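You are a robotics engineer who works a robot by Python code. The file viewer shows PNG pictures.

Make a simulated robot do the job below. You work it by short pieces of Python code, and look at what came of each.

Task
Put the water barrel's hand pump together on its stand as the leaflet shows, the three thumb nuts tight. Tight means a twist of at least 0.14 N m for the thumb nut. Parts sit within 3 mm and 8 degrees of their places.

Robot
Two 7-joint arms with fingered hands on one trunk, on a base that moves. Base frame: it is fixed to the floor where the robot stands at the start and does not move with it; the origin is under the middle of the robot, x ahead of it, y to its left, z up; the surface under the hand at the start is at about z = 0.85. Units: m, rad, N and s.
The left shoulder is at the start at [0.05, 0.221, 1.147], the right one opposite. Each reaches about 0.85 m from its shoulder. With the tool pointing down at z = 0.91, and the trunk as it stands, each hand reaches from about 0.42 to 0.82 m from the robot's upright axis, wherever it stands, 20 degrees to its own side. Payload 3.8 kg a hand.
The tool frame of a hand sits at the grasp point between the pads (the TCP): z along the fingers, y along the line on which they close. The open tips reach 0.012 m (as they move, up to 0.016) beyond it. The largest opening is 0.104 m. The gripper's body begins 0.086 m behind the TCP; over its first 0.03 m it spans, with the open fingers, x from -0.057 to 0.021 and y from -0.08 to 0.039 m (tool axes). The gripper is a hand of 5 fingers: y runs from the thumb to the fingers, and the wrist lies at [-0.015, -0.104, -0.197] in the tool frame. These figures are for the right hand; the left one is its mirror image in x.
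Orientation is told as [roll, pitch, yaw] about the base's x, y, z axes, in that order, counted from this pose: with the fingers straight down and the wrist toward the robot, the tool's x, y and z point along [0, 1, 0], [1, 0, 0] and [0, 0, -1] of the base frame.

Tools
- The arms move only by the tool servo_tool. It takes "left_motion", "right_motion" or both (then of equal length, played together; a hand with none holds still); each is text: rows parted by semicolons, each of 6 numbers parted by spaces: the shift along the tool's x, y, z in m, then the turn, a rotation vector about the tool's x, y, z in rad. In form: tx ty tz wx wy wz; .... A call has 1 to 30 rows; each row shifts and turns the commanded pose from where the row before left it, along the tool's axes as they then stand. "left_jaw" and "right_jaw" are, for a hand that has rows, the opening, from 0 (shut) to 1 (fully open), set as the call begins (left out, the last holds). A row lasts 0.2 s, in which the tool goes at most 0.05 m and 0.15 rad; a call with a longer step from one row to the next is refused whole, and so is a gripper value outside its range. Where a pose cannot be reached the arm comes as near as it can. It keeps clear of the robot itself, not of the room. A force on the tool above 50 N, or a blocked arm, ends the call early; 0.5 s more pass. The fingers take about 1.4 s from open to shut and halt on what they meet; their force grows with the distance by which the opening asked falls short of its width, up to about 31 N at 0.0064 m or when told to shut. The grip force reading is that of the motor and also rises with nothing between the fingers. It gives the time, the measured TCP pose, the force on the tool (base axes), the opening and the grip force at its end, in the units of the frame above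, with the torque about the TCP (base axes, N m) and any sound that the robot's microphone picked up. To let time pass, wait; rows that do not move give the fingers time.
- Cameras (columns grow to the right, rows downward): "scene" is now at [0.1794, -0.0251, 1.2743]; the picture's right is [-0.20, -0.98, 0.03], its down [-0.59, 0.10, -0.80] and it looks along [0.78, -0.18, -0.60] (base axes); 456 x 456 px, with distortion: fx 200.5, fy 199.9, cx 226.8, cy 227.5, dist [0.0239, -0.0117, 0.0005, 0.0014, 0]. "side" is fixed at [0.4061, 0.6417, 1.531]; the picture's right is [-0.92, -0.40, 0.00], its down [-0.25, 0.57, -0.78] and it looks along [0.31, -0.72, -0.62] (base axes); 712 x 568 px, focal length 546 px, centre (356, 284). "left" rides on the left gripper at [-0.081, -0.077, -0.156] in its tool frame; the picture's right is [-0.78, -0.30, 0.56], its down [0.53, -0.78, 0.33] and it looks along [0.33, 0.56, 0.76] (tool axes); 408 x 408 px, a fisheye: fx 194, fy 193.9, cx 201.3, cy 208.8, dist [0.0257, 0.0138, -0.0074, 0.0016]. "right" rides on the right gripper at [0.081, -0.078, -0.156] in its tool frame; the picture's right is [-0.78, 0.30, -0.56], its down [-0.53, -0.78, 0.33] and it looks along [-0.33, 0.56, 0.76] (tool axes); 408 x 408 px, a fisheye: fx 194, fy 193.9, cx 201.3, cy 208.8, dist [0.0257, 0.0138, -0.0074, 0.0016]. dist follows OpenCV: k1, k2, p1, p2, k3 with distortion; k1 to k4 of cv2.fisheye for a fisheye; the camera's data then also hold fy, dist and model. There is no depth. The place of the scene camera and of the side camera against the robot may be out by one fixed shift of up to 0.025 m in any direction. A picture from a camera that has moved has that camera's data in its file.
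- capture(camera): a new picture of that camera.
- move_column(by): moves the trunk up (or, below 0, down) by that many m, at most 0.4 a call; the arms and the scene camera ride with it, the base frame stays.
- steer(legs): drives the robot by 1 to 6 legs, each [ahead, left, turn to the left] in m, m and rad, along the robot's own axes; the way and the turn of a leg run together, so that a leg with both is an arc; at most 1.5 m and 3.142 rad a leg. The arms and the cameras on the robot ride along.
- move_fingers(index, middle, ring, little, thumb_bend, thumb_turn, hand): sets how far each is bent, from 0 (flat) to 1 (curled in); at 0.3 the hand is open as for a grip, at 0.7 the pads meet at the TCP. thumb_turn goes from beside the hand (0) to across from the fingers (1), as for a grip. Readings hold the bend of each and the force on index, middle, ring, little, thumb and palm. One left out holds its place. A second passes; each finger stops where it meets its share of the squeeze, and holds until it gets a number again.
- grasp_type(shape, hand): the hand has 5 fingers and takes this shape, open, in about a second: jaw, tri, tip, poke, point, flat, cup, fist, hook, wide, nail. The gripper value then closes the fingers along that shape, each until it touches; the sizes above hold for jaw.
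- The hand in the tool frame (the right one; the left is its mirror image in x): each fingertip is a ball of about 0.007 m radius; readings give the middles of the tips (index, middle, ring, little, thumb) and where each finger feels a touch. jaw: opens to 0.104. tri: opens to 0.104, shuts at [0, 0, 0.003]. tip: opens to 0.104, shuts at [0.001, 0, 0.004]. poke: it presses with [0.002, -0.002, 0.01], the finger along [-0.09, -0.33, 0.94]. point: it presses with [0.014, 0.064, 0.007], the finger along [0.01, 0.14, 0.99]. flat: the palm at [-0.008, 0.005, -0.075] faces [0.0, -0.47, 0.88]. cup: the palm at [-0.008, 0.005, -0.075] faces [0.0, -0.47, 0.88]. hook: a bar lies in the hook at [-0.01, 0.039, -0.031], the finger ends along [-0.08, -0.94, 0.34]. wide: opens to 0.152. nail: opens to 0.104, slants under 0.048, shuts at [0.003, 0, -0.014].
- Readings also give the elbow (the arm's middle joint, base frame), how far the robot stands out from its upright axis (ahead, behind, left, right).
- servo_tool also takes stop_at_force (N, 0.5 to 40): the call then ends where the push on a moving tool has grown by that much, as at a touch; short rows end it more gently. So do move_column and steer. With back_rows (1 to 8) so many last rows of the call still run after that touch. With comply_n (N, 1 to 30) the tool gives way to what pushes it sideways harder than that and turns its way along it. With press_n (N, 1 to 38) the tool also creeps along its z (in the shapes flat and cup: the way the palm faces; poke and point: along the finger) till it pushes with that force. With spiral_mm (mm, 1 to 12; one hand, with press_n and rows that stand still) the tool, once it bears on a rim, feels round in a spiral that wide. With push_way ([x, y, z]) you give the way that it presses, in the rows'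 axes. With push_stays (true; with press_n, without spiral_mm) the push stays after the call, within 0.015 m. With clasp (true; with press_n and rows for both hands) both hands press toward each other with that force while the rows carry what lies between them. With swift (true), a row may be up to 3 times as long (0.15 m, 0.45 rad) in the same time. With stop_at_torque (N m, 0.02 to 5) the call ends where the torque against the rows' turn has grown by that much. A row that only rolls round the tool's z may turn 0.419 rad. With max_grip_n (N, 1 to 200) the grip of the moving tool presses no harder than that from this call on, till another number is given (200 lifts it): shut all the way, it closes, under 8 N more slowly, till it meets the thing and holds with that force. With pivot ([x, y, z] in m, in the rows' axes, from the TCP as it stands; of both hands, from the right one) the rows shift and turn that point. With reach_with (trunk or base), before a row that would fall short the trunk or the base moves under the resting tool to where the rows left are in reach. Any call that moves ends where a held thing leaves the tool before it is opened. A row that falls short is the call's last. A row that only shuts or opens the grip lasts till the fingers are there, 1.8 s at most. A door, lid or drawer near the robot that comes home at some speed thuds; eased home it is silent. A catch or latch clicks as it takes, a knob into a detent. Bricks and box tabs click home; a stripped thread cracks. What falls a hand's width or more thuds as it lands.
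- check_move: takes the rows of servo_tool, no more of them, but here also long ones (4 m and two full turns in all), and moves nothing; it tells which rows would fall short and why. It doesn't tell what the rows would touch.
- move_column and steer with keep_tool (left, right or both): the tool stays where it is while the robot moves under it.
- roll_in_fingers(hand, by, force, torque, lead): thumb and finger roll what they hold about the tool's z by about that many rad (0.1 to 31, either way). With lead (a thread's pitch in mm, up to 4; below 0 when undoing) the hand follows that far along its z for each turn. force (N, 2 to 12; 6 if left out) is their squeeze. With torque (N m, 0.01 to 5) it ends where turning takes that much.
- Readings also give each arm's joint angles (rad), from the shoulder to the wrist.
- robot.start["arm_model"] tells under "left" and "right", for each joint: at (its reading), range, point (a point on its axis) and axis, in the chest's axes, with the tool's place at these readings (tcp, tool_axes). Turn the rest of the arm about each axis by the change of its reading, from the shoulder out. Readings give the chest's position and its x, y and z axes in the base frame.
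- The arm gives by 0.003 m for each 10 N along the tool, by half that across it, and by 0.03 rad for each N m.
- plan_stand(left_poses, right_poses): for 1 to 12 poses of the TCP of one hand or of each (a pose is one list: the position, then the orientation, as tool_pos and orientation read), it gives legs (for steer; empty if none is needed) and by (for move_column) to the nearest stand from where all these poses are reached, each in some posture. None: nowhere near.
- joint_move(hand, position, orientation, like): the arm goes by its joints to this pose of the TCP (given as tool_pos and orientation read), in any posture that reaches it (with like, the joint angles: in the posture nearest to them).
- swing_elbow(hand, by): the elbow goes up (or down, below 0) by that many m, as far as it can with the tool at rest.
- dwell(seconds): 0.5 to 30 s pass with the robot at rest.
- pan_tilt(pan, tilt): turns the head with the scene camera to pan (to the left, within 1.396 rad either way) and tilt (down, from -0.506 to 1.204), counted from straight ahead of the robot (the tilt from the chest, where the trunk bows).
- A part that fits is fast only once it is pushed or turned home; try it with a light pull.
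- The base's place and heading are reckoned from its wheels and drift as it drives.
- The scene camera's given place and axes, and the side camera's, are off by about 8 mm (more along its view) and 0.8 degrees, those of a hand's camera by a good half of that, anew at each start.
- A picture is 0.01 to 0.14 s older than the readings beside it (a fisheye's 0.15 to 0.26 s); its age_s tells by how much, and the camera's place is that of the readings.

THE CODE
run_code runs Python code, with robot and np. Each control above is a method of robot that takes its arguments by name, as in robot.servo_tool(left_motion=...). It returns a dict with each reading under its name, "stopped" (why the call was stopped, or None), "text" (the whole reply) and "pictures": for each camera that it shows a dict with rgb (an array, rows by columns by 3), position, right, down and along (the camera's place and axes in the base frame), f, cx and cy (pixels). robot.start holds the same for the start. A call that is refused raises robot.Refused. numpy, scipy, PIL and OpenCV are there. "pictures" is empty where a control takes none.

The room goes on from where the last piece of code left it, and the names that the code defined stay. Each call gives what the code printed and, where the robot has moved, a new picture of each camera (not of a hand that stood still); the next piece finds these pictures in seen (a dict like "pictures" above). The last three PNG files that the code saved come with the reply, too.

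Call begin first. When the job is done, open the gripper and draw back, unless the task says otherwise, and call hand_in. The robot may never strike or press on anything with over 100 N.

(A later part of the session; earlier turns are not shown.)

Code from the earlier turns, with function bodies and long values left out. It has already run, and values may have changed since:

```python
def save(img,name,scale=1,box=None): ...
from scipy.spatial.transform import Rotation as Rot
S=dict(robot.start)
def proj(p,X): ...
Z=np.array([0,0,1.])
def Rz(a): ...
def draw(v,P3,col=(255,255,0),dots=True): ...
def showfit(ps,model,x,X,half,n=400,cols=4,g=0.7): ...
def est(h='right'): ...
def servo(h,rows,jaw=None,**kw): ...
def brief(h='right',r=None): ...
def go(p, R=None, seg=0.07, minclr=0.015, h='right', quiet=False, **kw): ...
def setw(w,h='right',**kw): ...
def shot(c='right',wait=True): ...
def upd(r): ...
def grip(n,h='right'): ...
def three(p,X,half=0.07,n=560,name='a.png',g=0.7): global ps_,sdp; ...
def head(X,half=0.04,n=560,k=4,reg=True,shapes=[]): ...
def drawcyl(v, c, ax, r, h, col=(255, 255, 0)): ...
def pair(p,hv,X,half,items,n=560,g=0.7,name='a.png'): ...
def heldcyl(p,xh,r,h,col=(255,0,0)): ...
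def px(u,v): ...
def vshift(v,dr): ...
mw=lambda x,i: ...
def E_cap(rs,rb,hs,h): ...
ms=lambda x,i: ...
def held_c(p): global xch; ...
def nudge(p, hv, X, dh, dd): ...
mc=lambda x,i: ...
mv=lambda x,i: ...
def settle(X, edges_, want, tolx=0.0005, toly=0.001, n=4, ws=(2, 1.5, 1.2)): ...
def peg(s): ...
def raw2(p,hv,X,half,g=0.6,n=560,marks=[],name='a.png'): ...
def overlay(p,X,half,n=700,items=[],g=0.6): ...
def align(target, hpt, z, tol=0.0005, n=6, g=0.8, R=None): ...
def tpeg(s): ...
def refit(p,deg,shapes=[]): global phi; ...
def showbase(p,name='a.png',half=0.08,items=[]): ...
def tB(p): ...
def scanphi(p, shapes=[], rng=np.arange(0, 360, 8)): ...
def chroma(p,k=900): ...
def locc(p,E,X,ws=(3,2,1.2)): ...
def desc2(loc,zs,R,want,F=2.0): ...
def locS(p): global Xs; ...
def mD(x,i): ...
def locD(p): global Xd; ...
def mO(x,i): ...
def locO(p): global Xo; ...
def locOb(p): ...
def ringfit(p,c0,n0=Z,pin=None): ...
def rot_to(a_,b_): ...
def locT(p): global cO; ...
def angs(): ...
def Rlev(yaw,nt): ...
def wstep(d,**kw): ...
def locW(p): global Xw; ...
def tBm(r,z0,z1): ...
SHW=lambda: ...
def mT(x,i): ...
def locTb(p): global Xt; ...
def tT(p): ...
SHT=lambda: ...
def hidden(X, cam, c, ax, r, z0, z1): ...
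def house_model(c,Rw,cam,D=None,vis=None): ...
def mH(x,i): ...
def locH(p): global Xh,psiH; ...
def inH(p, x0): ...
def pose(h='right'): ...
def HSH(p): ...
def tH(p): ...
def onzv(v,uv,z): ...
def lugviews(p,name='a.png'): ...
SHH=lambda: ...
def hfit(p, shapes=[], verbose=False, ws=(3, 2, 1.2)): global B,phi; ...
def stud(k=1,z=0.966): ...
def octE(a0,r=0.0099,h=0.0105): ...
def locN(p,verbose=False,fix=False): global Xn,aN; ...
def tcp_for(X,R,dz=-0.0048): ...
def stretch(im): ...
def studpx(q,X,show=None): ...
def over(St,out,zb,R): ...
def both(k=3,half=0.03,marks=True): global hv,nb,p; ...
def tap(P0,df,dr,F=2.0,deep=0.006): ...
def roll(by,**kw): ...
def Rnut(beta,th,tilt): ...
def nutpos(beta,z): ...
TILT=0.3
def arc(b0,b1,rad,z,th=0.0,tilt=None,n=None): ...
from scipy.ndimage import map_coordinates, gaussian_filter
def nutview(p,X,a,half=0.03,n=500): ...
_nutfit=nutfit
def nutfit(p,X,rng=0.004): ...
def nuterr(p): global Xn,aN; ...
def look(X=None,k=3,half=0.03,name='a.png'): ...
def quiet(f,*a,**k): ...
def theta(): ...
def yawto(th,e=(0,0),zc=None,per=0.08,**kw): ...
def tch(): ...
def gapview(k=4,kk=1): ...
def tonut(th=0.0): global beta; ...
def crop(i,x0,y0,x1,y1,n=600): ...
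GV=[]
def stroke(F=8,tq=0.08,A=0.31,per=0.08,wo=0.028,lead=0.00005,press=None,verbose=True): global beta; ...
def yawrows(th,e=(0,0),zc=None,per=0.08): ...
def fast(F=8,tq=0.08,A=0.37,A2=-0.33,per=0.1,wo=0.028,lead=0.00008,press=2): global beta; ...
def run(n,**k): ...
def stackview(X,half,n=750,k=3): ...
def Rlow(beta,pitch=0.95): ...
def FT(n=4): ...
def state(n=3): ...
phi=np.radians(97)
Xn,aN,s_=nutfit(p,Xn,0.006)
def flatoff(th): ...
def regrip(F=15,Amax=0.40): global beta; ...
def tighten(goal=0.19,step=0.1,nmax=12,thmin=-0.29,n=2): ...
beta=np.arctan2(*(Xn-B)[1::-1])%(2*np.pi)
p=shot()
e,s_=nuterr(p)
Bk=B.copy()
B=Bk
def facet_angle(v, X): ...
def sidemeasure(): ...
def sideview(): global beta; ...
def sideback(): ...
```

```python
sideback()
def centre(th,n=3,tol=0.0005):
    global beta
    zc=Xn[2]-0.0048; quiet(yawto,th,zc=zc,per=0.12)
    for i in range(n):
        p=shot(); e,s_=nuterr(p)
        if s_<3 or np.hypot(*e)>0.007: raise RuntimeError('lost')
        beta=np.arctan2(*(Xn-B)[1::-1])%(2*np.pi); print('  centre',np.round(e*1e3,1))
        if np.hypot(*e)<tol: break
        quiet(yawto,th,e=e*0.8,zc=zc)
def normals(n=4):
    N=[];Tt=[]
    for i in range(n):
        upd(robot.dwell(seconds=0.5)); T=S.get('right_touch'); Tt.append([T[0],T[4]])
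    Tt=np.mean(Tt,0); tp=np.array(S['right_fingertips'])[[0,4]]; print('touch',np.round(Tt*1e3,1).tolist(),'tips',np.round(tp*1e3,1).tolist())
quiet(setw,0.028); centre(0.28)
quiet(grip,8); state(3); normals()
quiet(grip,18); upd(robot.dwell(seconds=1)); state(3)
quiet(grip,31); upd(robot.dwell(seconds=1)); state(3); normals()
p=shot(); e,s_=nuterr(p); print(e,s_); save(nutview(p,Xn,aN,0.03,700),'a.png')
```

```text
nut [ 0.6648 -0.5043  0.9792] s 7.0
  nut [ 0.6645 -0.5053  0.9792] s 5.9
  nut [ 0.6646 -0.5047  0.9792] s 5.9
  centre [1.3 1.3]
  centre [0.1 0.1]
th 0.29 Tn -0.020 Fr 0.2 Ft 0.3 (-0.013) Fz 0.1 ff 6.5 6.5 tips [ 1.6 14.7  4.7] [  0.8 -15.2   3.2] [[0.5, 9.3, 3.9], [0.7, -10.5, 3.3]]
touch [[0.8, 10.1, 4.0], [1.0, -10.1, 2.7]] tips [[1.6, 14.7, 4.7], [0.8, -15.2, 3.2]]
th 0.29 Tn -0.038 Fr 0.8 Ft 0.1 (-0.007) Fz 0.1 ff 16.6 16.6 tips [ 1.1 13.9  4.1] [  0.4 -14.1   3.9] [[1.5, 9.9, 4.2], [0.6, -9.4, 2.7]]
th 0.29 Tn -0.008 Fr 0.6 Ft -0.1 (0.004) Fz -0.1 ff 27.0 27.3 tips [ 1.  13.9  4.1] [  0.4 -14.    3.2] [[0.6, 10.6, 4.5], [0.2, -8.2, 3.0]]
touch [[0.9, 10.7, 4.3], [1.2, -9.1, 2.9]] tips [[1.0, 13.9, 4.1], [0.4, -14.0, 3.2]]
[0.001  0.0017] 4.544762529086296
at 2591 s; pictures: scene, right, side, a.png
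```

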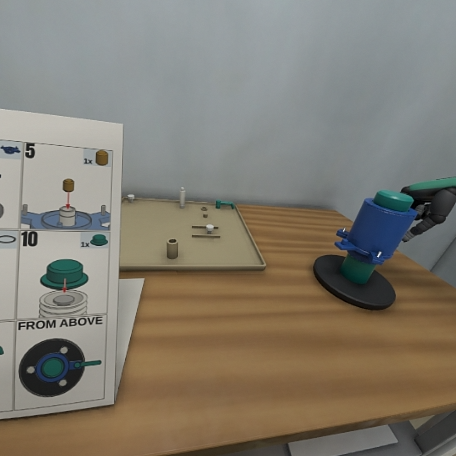

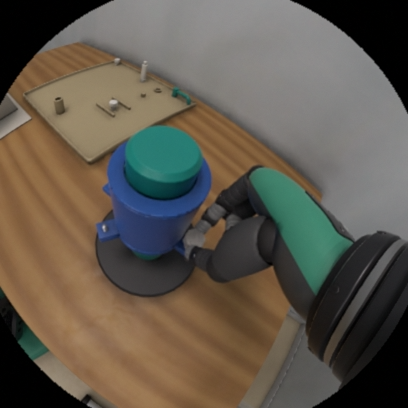

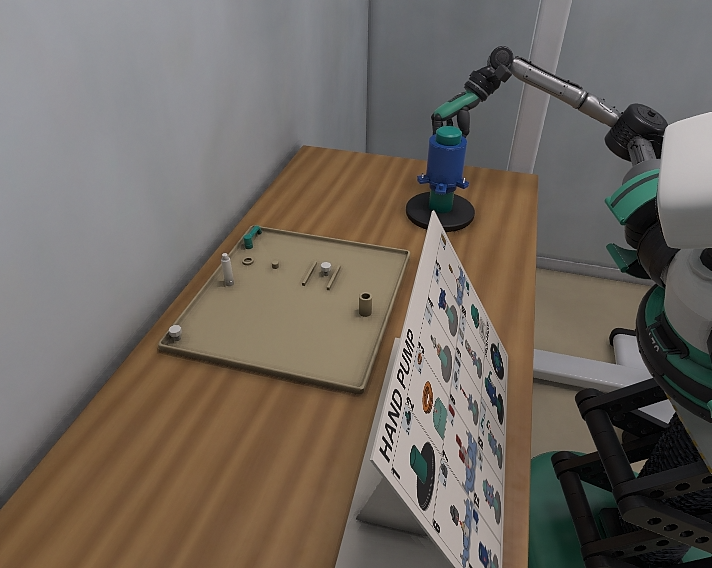

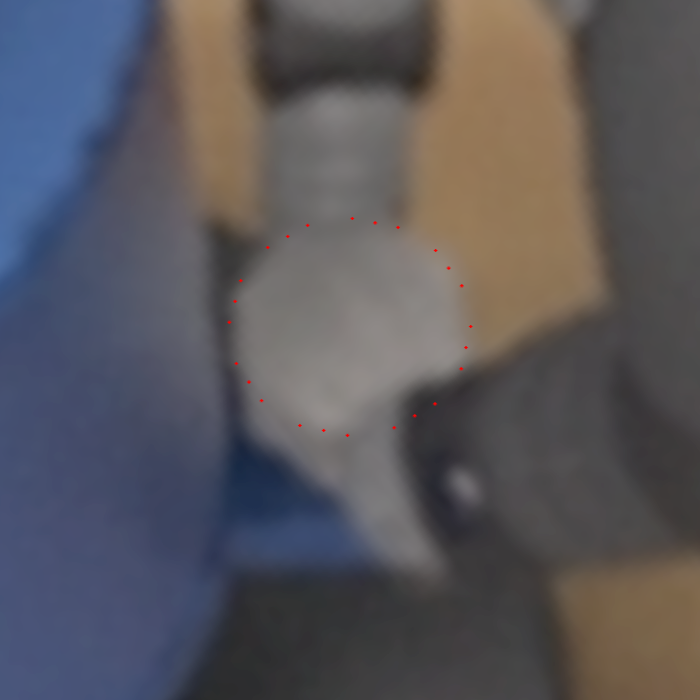

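```python
print(tighten(goal=0.18,step=0.08,nmax=5,thmin=-0.2))
```

```text
th 0.21 Tn 0.044 Fr 0.2 Ft -0.6 (0.032) Fz 0.4 ff 26.4 27.8 tips [ 1.2 14.   4.4] [ -0.5 -14.3   2.7] [[1.9, 10.9, 4.1], [1.4, -8.6, 3.3]]
th 0.13 Tn 0.093 Fr 0.2 Ft -1.4 (0.073) Fz 0.1 ff 26.5 29.3 tips [ 1.2 14.   4.4] [  0.3 -14.1   2.9] [[1.5, 10.8, 4.5], [0.7, -9.1, 3.1]]
th 0.06 Tn 0.111 Fr 0.2 Ft -2.3 (0.116) Fz 0.1 ff 26.2 29.7 tips [ 1.2 14.   4.4] [  0.3 -14.1   2.9] [[1.1, 11.0, 4.2], [0.8, -9.0, 3.1]]
th -0.02 Tn 0.130 Fr 1.5 Ft -1.8 (0.090) Fz 0.2 ff 25.7 29.8 tips [ 0.4 13.4  4.1] [  1.1 -14.1   2.9] [[0.2, 10.0, 4.3], [2.6, -9.3, 2.9]]
th -0.10 Tn 0.090 Fr 0.7 Ft -2.1 (0.110) Fz -0.1 ff 26.2 29.6 tips [ 0.4 13.4  4.1] [  1.1 -14.1   2.9] [[0.9, 10.0, 3.8], [1.2, -9.0, 2.8]]
n
at 2601 s; pictures: scene, right, side
```

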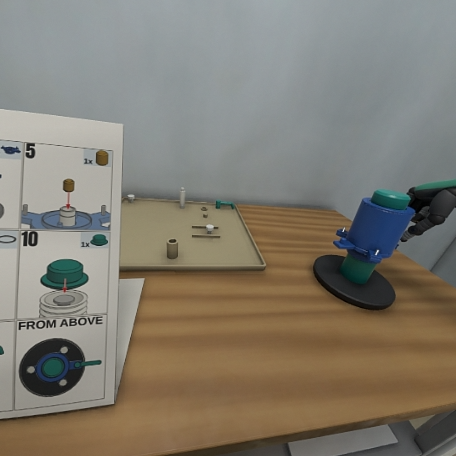

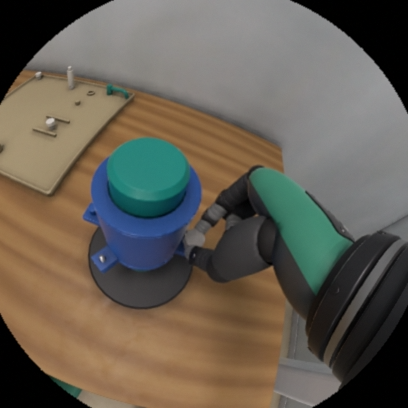

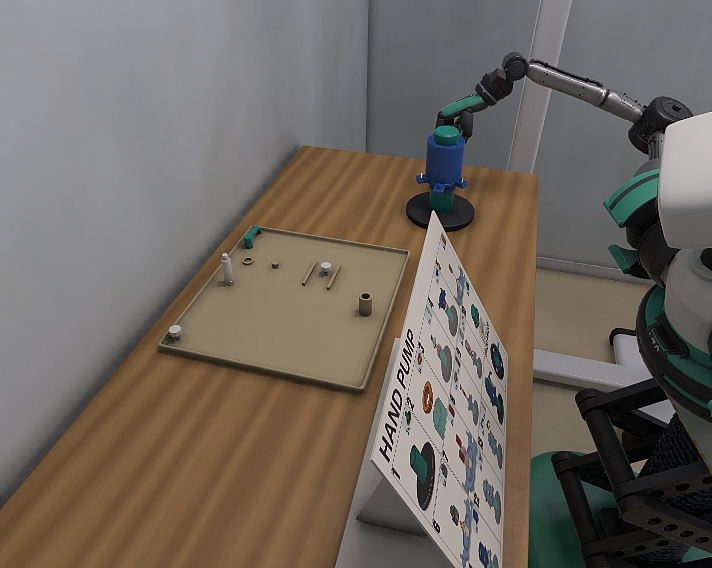

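```python
wantS=np.array([0.0008,0.0002,0.0037])
def release():
    quiet(yawto,min(theta()+0.2,0.4),per=0.06)
    quiet(servo,'right',[np.zeros(6)]*2,jaw=0,max_grip_n=6); quiet(setw,0.029)
def regrip(F=31,Amax=0.40):
    global beta,aN
    if S['right_width']<0.024: release()
    zc=Xn[2]-0.0048; quiet(yawto,0.3,zc=zc,per=0.13); al=[]
    for i in range(3):
        p=shot(); e,s_=nuterr(p)
        if s_<3 or np.hypot(*e)>0.007: raise RuntimeError('lost')
        beta=np.arctan2(*(Xn-B)[1::-1])%(2*np.pi); al.append(aN)
        if i==2: aN=np.angle(np.exp(8j*np.array(al)).mean())/8; A=next(t for t in np.arange(Amax,-0.2,-0.01) if -0.22<=flatoff(t)<=0.22)
        quiet(yawto,A if i==2 else 0.3+0.02*(i+1),e=e*(0.9 if np.hypot(*e)>0.001 else 0.5),zc=zc)
    print('regrip b %.1f e'%np.degrees(beta),np.round(e*1e3,1),'a-beta',np.round((np.array(al)-beta)%(np.pi/4),2),'A %.2f flat offset %.2f'%(A,flatoff(A)))
    quiet(grip,8); quiet(grip,F); upd(robot.dwell(seconds=1.0))
print(tighten(goal=0.18,step=0.09,thmin=-0.27))
regrip(); print(tighten(goal=0.18,step=0.11,thmin=-0.27))
```

```text
th -0.19 Tn 0.136 Fr 1.5 Ft -2.6 (0.135) Fz 0.8 ff 26.3 30.5 tips [ 0.4 13.4  4.1] [ -0.4 -14.3   3.2] [[1.6, 9.5, 4.0], [-0.1, -8.8, 2.7]]
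th -0.24 Tn 0.141 Fr 1.1 Ft -2.7 (0.136) Fz 0.6 ff 25.8 30.2 tips [ 0.4 13.4  4.1] [  0.3 -13.8   3.4] [[0.9, 9.8, 4.3], [1.7, -9.3, 2.9]]
th -0.28 Tn 0.152 Fr 2.3 Ft -2.6 (0.133) Fz 1.6 ff 26.5 30.3 tips [ 0.4 13.4  4.1] [  0.3 -13.8   3.4] [[1.4, 10.5, 3.6], [0.7, -9.4, 2.2]]
end
regrip b 279.1 e [-0.8  0.3] a-beta [0.59 0.56 0.66] A 0.40 flat offset 0.20
th 0.29 Tn 0.054 Fr -0.1 Ft -0.6 (0.030) Fz 0.3 ff 28.5 29.4 tips [ 1.2 14.8  3.9] [ -1.1 -12.9   3.1] [[1.0, 10.8, 3.6], [0.3, -9.1, 3.5]]
th 0.18 Tn 0.098 Fr 2.9 Ft -0.7 (0.036) Fz 1.4 ff 25.6 30.2 tips [ 1.2 14.3  4.4] [ -1.5 -13.1   2.6] [[2.4, 11.3, 3.7], [-0.1, -9.1, 2.6]]
th 0.07 Tn 0.135 Fr 3.3 Ft -2.6 (0.134) Fz 1.6 ff 25.3 31.0 tips [-1.  14.3  4.6] [ -1.5 -13.1   2.6] [[0.8, 9.6, 4.2], [1.1, -9.5, 2.5]]
th 0.02 Tn 0.097 Fr 6.9 Ft -2.4 (0.123) Fz 2.7 ff 23.2 28.4 tips [ 1. 13.  3.] [  0.7 -12.8   2.3] [[2.2, 10.2, 4.2], [2.7, -9.4, 2.7]]
side
at 2627 s; pictures: scene, right, side
```

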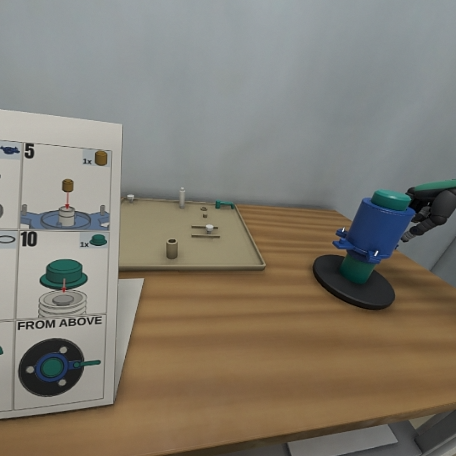

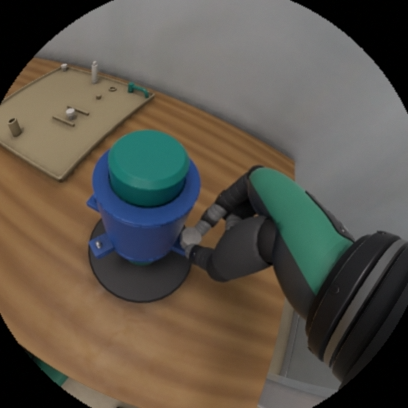

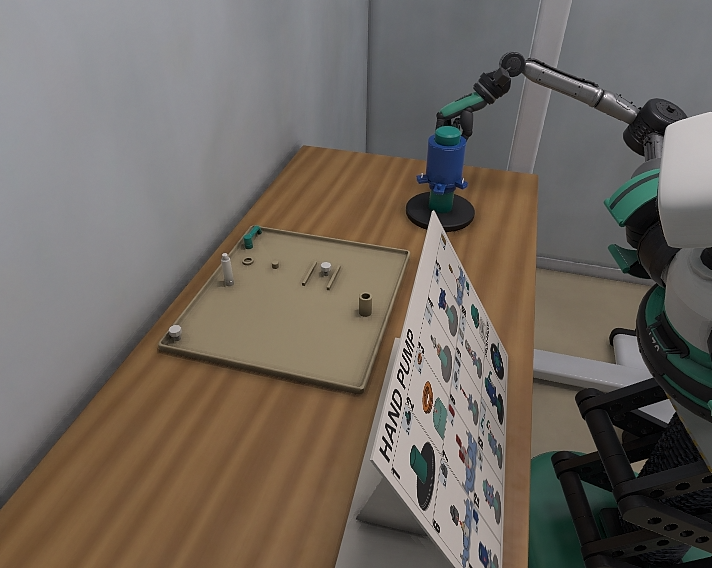

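```python
release(); quiet(yawto,0.2,zc=Xn[2]-0.0048); AB=sideview()
```

```text
elev 48.31663068002971
beta 278.5 top-fit a-beta 0.48 facets a-beta 0.48
at 2640 s; pictures: scene, right, side, a.png
```

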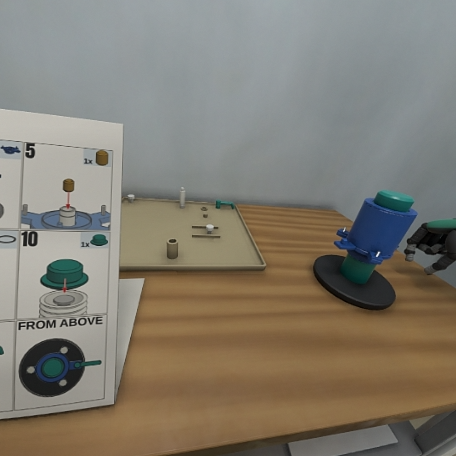

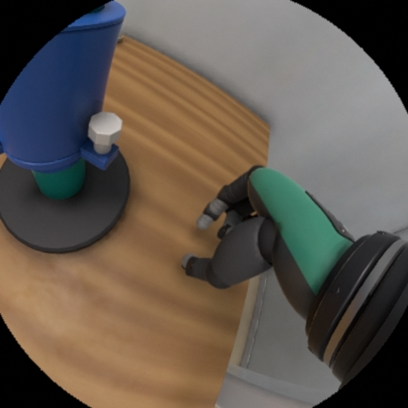

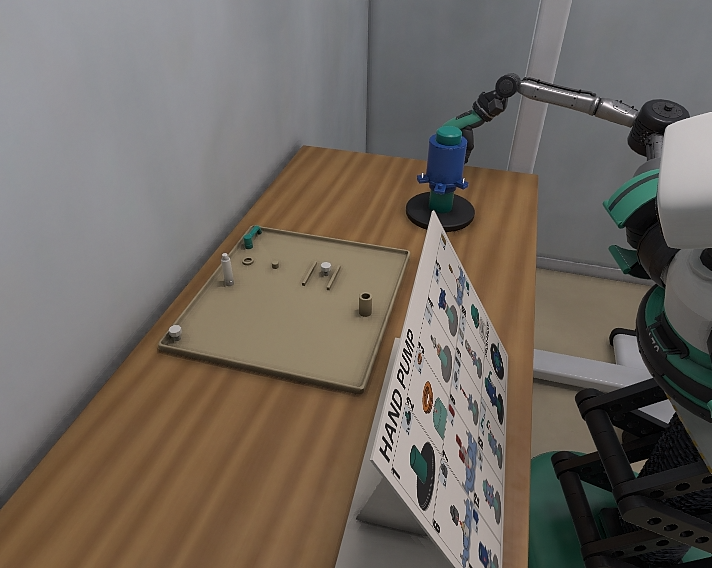

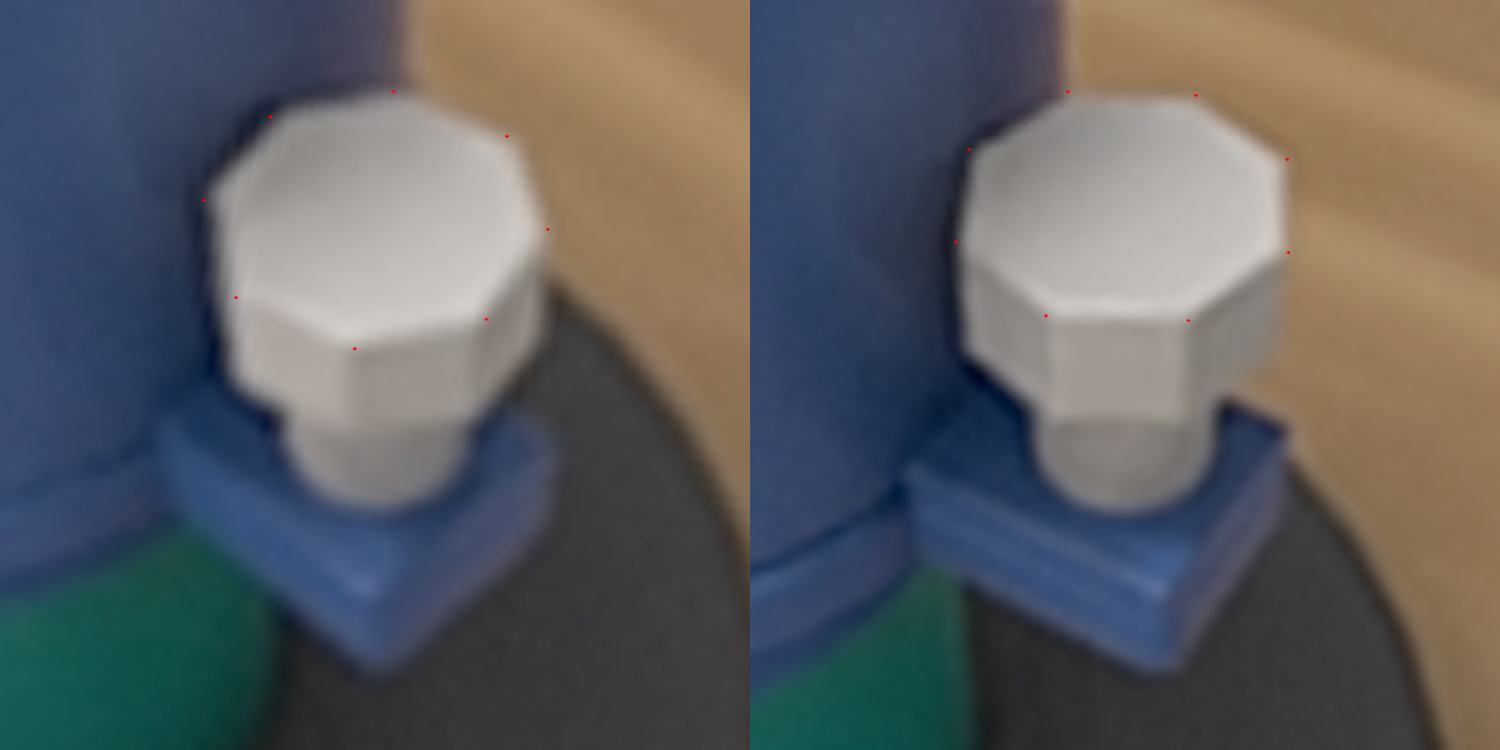

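```python
sideback()
def gripat(A,F=31):
    quiet(setw,0.027); centre(min(A,0.3)); 
    if A>0.3:
        quiet(yawto,A,zc=Xn[2]-0.0048,per=0.05); print('open ff',S['right_finger forces'])
    quiet(grip,8); quiet(grip,F); upd(robot.dwell(seconds=1.0)); state(2)
wantS=np.array([0.0004,0.0002,0.0037])
gripat(0.44); print(tighten(goal=0.185,step=0.1,thmin=-0.27))
```

```text
nut [ 0.6643 -0.5036  0.9792] s 7.3
  nut [ 0.6644 -0.5034  0.9792] s 5.4
  nut [ 0.665  -0.5036  0.9792] s 5.7
  centre [0.8 0.5]
  centre [-1.  -0.8]
  centre [ 0.4 -0.7]
open ff [0.1, 0.0, 0.0, 0.0, 0.1, 0.0]
th 0.44 Tn -0.046 Fr 1.3 Ft -0.1 (0.005) Fz 0.3 ff 28.1 28.4 tips [ 1.8 12.2  4.4] [ -0.2 -13.9   2.2] [[0.4, 10.4, 3.9], [0.8, -9.6, 3.3]]
th 0.34 Tn 0.025 Fr 0.3 Ft -0.2 (0.012) Fz 0.5 ff 28.4 29.2 tips [ 1.8 12.2  4.4] [ -2.3 -14.2   1.9] [[1.1, 10.6, 4.4], [-0.9, -9.4, 3.1]]
th 0.24 Tn 0.077 Fr 0.5 Ft -1.9 (0.100) Fz 0.9 ff 27.8 30.7 tips [ 1.8 12.2  4.4] [ -2.3 -14.2   1.9] [[0.9, 10.3, 4.0], [-0.8, -10.1, 3.6]]
th 0.14 Tn 0.093 Fr 3.6 Ft -1.6 (0.081) Fz 1.3 ff 23.6 29.4 tips [ 1.8 12.2  4.4] [ -0.4 -13.9   1.8] [[1.9, 9.5, 4.2], [1.6, -9.4, 2.8]]
th 0.04 Tn 0.005 Fr -0.1 Ft -0.1 (0.006) Fz -0.4 ff 0.0 0.0 tips [ 2.5 -3.9  2. ] [-7.8  0.9  0.9] None
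slipped
at 2668 s; pictures: scene, right, side
```

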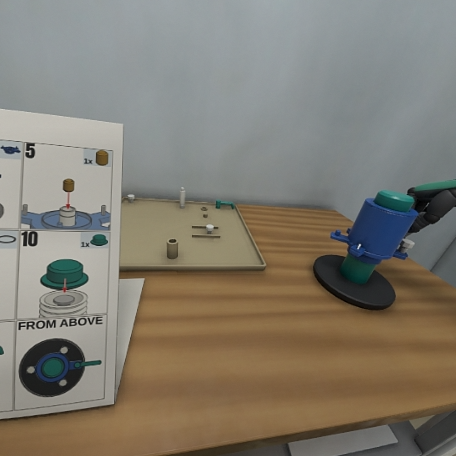

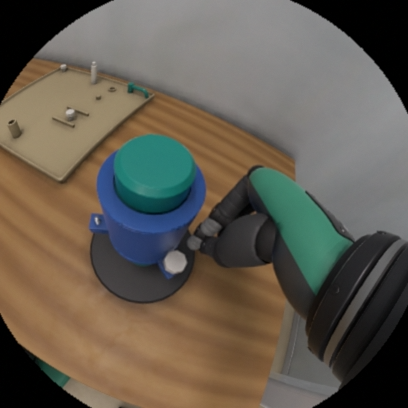

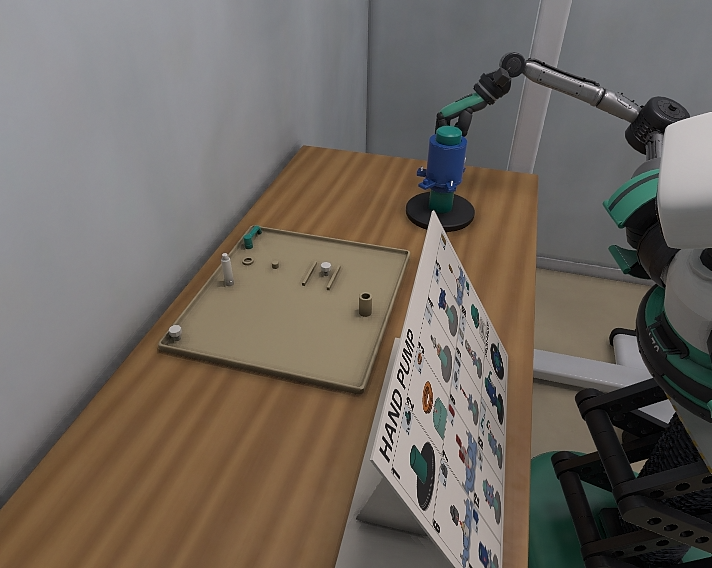

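```python
o=Rz(beta)@[1.,0,0]
quiet(wstep,[o*0.005]*4,stop_at_force=2); quiet(wstep,[[0,0,0.009]]*4,stop_at_force=2); setw(0.032,max_grip_n=8); upd(robot.dwell(seconds=1)); print(S['right_fingertips'])
p=shot(); Bk=B.copy(); phi=np.radians(65); m,x=hfit(p,verbose=True,ws=(6,4,2,1.2)); print(B,np.degrees(phi))
Xn=np.r_[stud(1)[:2],Xn[2]]; B=Bk; Xn,aN,s_=nutfit(p,Xn,0.006); b1=np.arctan2(*(Xn-B)[1::-1])%(2*np.pi); print(Xn,aN,s_,np.degrees(b1))
arc(beta,b1,0.075,1.015,0.0); beta=b1
AB=sideview()
three(shot(),np.r_[B[:2],0.96],0.12,600,name='b.png')
```

```text
[[0.0006, 0.023, 0.0041], [-0.0088, -0.0032, -0.0461], [-0.0242, -0.0068, -0.056], [-0.0363, -0.0079, -0.0616], [0.0002, -0.0246, 0.0028]]
fit [ 0.6576 -0.4533  1.1043] n 40 med 0.25
[ 0.6576 -0.4533  0.9508] 63.271661748103305
[ 0.6336 -0.4997  0.9792] 0.039136540666576125 8.673990173066473 243.0345483638646
right q [1.398, 2.356, -0.78, 2.039, 1.805, -1.114, 0.89] elbow uv [ 0.093 -0.62 ] z 1.118 clr ('core', 16, 0.096) chest z 1.0213
elev 48.39796401375048
beta 243.0 top-fit a-beta 0.54 facets a-beta 0.50
at 2687 s; pictures: scene, right, side, a.png, b.png
```

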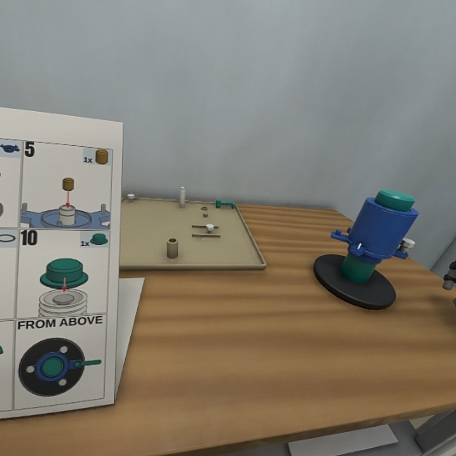

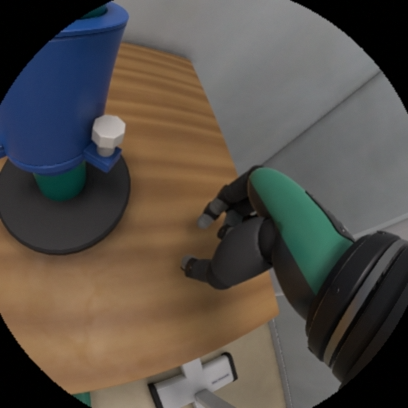

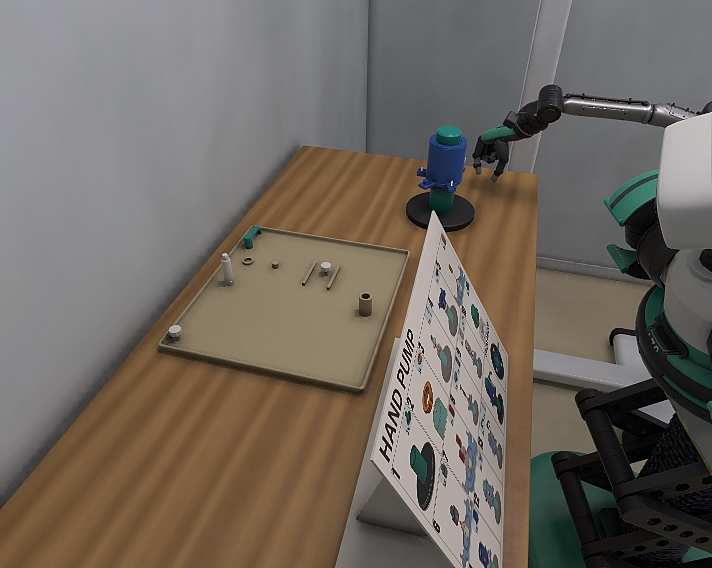

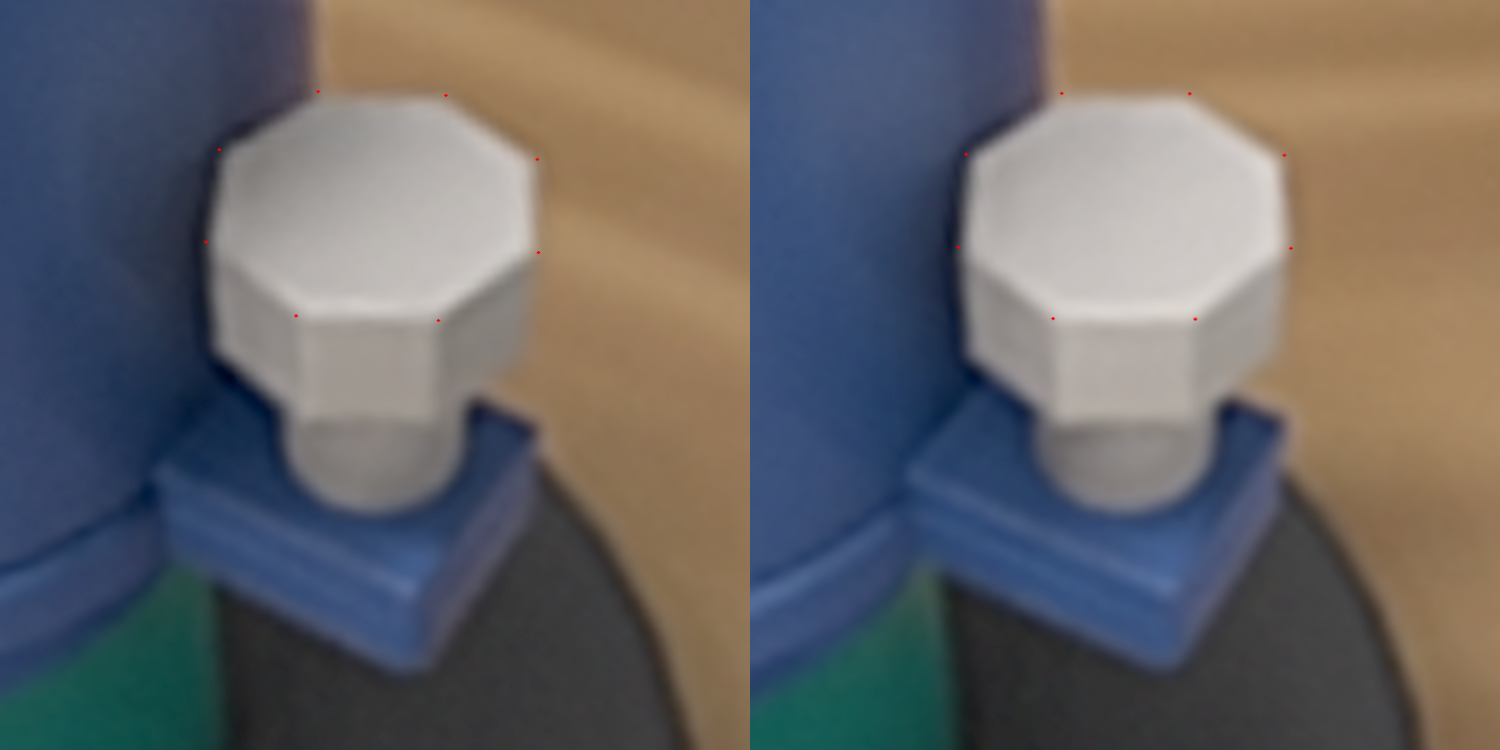

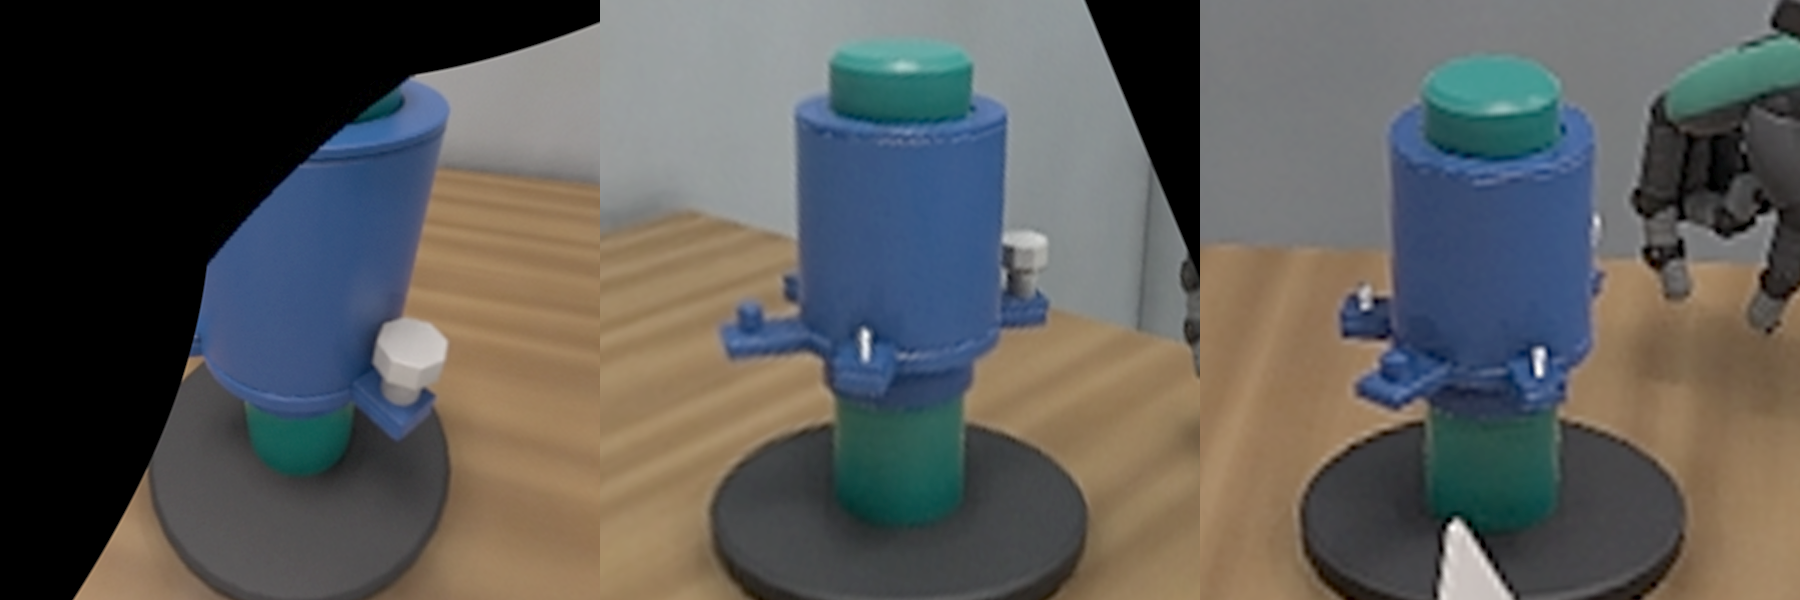

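```python
def throws(ths,zc=None):
    p0,Ra=est(); c0=p0+Ra@wantS; th0=theta(); rows=[]; pp,RR=p0,Ra
    for t in ths:
        Rn=Rz(t-th0)@Ra; pj=c0-Rn@wantS; rows.append(np.r_[RR.T@(pj-pp),Rot.from_matrix(RR.T@Rn).as_rotvec()]); pp,RR=pj,Rn
    return rows
sideback()
wantS=np.array([0.0,-0.0005,0.0037])
gripat(0.41,F=26)
p=shot(); e,s_=nuterr(p); o=Rz(beta)@[1.,0,0]; print('nut in pinch: radial %.1f tang %.1f'%(e@o[:2]*1e3,e@np.cross(Z,o)[:2]*1e3),s_); im0=nutview(p,Xn,aN,0.03,600)
t0=theta(); r=servo('right',throws(list(t0-0.1*np.arange(1,6))+[t0-0.4,t0-0.3]),stop_at_torque=0.21); print(S['right_force'],S['right_torque'])
state(2)
p=shot(); e,s_=nuterr(p); print('nut in pinch: radial %.1f tang %.1f'%(e@o[:2]*1e3,e@np.cross(Z,o)[:2]*1e3),s_); save(np.hstack([im0,nutview(p,Xn,aN,0.03,600)]),'b.png')
quiet(servo,'right',[np.zeros(6)]*2,jaw=0,max_grip_n=6); quiet(setw,0.029)
AB=sideview()
```

```text
nut [ 0.6335 -0.4993  0.9792] s 7.5
  nut [ 0.6328 -0.4993  0.9792] s 6.3
  nut [ 0.633  -0.4993  0.9792] s 6.6
  centre [ 2.1 -0.6]
  centre [ 0.2 -0.8]
  centre [-0.7  0.4]
open ff [0.0, 0.0, 0.0, 0.1, 0.1, 0.1]
th 0.41 Tn 0.005 Fr 0.6 Ft 0.2 (-0.008) Fz -0.1 ff 23.0 22.9 tips [ 0.1 12.9  3.7] [ -0.2 -14.4   2.6] [[1.3, 9.4, 4.3], [1.1, -9.5, 3.3]]
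nut in pinch: radial -1.2 tang -0.6 5.847217989237462
[-1.0, -0.9, -0.5] [0.02, -0.01, 0.06]
th 0.11 Tn 0.093 Fr 0.9 Ft -0.9 (0.047) Fz -0.0 ff 22.0 27.0 tips [ 1.2 12.6  4. ] [ -0.6 -13.4   2.3] [[0.9, 9.5, 4.7], [1.0, -10.1, 2.5]]
nut in pinch: radial -3.0 tang -0.6 5.849990338416843
elev 49.032041106642865
beta 243.3 top-fit a-beta 0.48 facets a-beta 0.46
at 2722 s; pictures: scene, side, b.png, a.png
```

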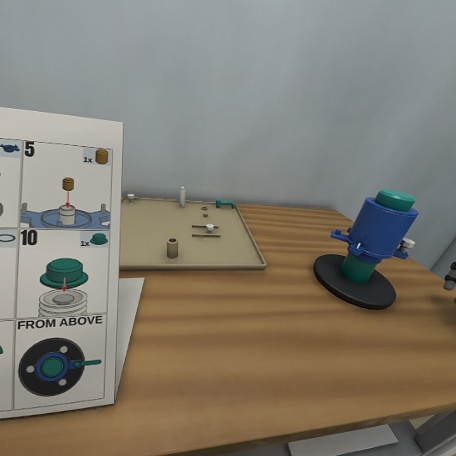

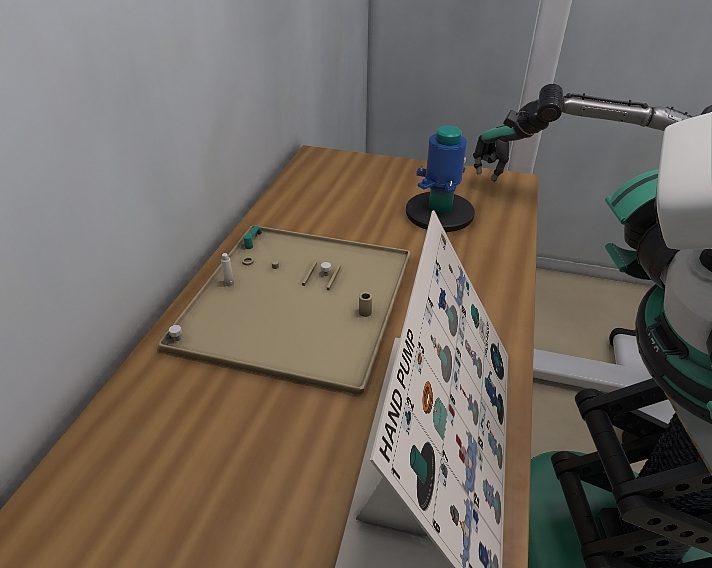

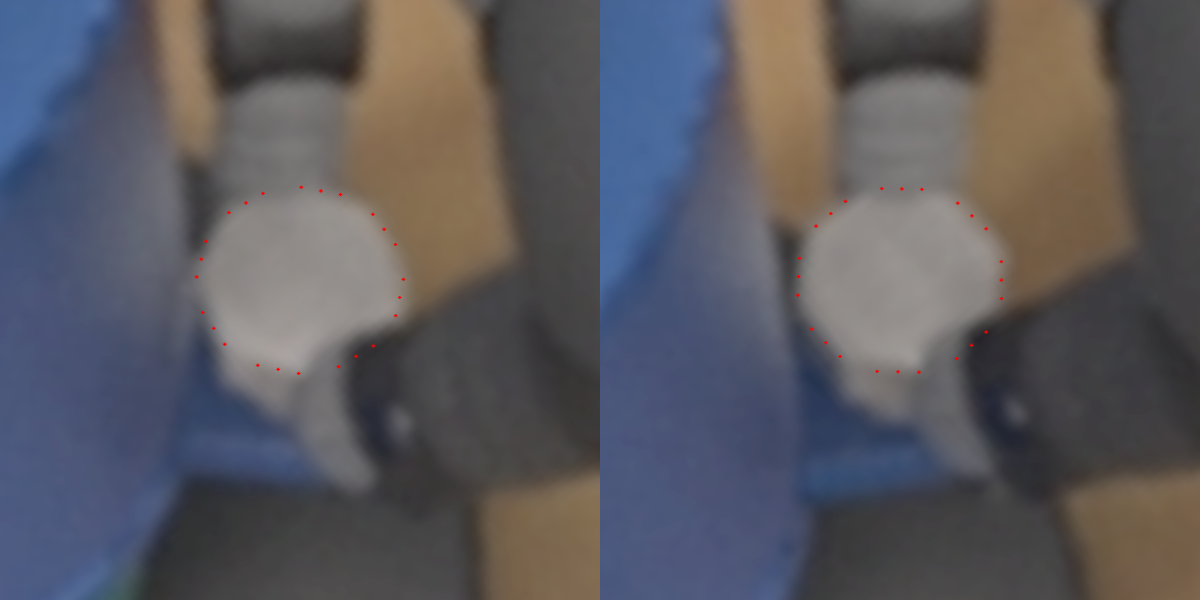

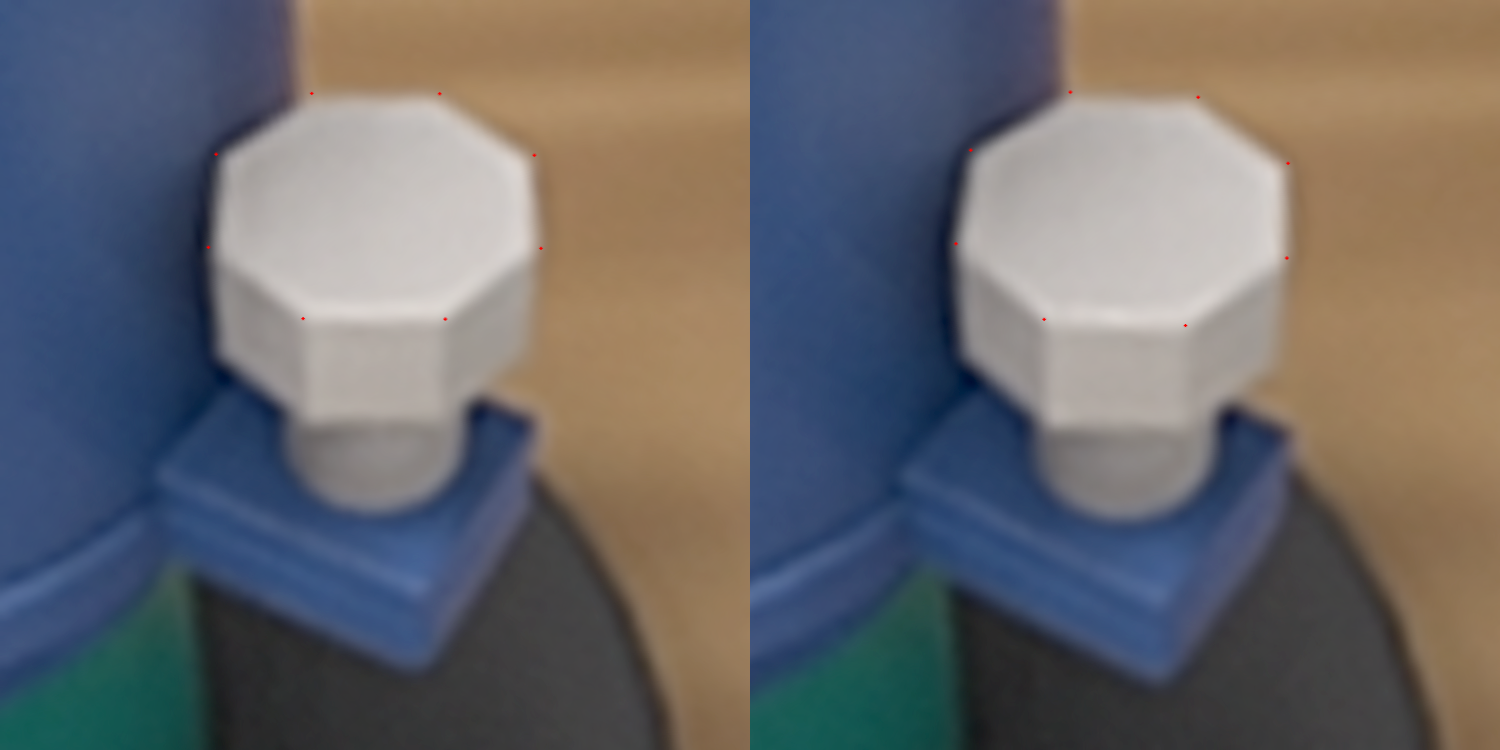

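```python
def inpinch(tag=''):
    global Xn,aN
    p=shot(); X_,a_,s_=nutfit(p,Xn,0.004); e=(X_-(p['tcp']+p['R']@wantS))[:2]; o=Rz(beta)@[1.,0,0]
    print('   in pinch: inward %.1f tang %.1f s %.1f'%(-e@o[:2]*1e3,e@np.cross(Z,o)[:2]*1e3,s_),'nut r %.1f'%(np.linalg.norm((X_-B)[:2])*1e3)); IM.append(nutview(p,X_,a_,0.025,380)); return -e@o[:2]
wantS=np.array([0.0,-0.0005,0.0037]); sideback()
quiet(setw,0.026); wantS=np.array([-0.002,-0.0005,0.0037]); IM=[]
centre(0.3); quiet(yawto,0.36,zc=Xn[2]-0.0048,per=0.04); print('open ff',S['right_finger forces']); inpinch()
quiet(grip,8); quiet(grip,31); state(2); inpinch()
for st in (0.15,0.1,0.08,0.07,0.07):
    quiet(yawto,theta()-st,per=0.05); Tn,Fr,Ft,Fz=state(1); inpinch()
    if abs(Fr)>3.2 or tch() is None or (Tn-Ft*0.0512)/2>0.18: break
quiet(yawto,theta()+0.15,per=0.08); quiet(servo,'right',[np.zeros(6)]*2,jaw=0,max_grip_n=6); quiet(setw,0.027)
while len(IM)%4: IM.append(IM[0]*0)
save(np.vstack([np.hstack(IM[i:i+4]) for i in range(0,len(IM),4)]),'b.png')
```

```text
nut [ 0.6337 -0.4989  0.9792] s 7.1
  nut [ 0.6333 -0.4985  0.9792] s 6.4
  nut [ 0.6331 -0.4983  0.9792] s 6.2
  centre [1.  0.9]
  centre [ 0.6 -0.1]
  centre [-0.6  0.8]
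open ff [0.1, 0.1, 0.1, 0.1, 0.0, 0.0]
   in pinch: inward -0.7 tang -0.4 s 6.8 nut r 52.3
th 0.36 Tn 0.020 Fr 0.8 Ft 0.3 (-0.015) Fz 0.2 ff 0.1 0.1 tips [  5.4 -18.6  -7.7] [ 20.2  26.7 -14.7] None
   in pinch: inward -4.4 tang 3.6 s 2.5 nut r 55.8
th 0.36 Tn -0.001 Fr 0.4 Ft 0.5 (-0.024) Fz 0.2 ff 0.1 0.0 tips [  5.8 -19.2  -7.9] [ 19.3  26.2 -14.2] None
   in pinch: inward -4.5 tang 3.5 s 2.4 nut r 55.7
at 2748 s; pictures: scene, right, side, b.png
```

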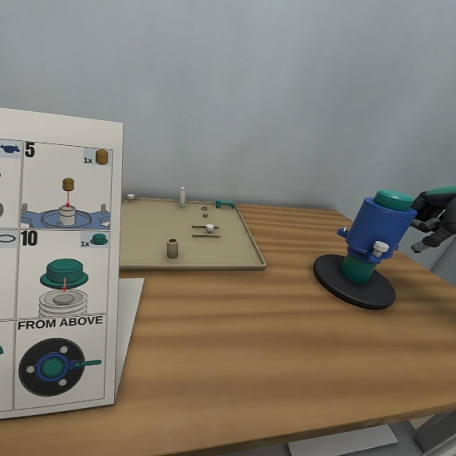

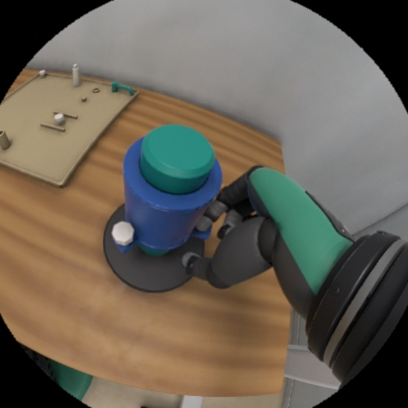

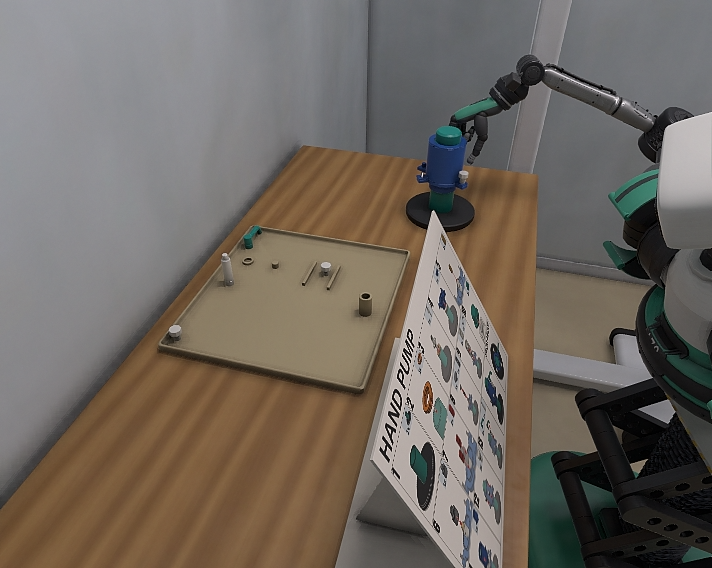

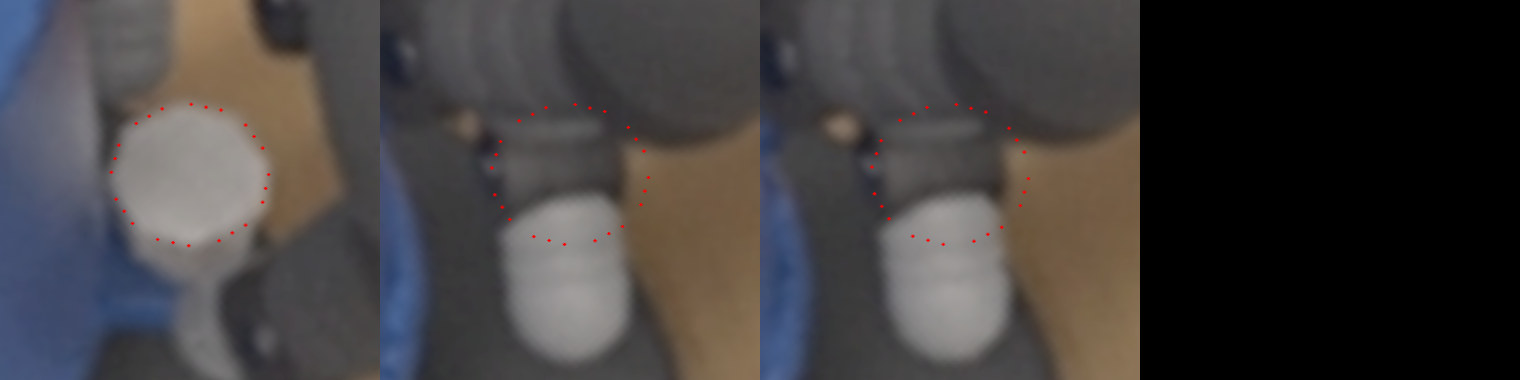

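```python
o=Rz(beta)@[1.,0,0]; brief(); print(S['right_fingertips'])
quiet(wstep,[o*0.003+[0,0,0.002]]*2+[o*0.005+[0,0,0.005]]*5,stop_at_force=2); brief()
wantS=np.array([0.0006,-0.0008,0.0037])
p=shot(); Bk=B.copy(); phi=np.radians(-17); m,x=hfit(p,verbose=True,ws=(6,4,2,1.2)); print(B,np.degrees(phi)); B=Bk
save(showfit([p],m,x,np.r_[B[:2],0.97],0.11,700),'a.png')
three(p,np.r_[B[:2],0.96],0.12,600,name='b.png')
```

```text
right t=2748 pos [ 0.6346 -0.4973  0.9787] ori [0.3   0.    0.022] F [-0.6, -0.7, -0.2] T [-0.01, 0.01, -0.05] w 0.0280 grip 0.0 ff [0.4, 0.0, 0.0, 0.0, 0.1, 0.1]
[[0.0006, 0.0204, 0.0047], [-0.0083, -0.004, -0.0475], [-0.0245, -0.0065, -0.056], [-0.0357, -0.0083, -0.0622], [-0.0004, -0.0207, 0.0029]]
right t=2750 pos [ 0.62   -0.525   1.0065] ori [0.3  0.   0.02] F [-1.4, -0.4, 0.2] T [0.01, 0.02, 0.03] w 0.0278 grip 0.0 ff [0.0, 0.0, 0.1, 0.1, 0.1, 0.1]
fit [ 0.6581 -0.4509 -0.4107] n 45 med 0.43
[ 0.6581 -0.4509  0.9508] -23.532505618876648
at 2751 s; pictures: scene, right, side, a.png, b.png
```

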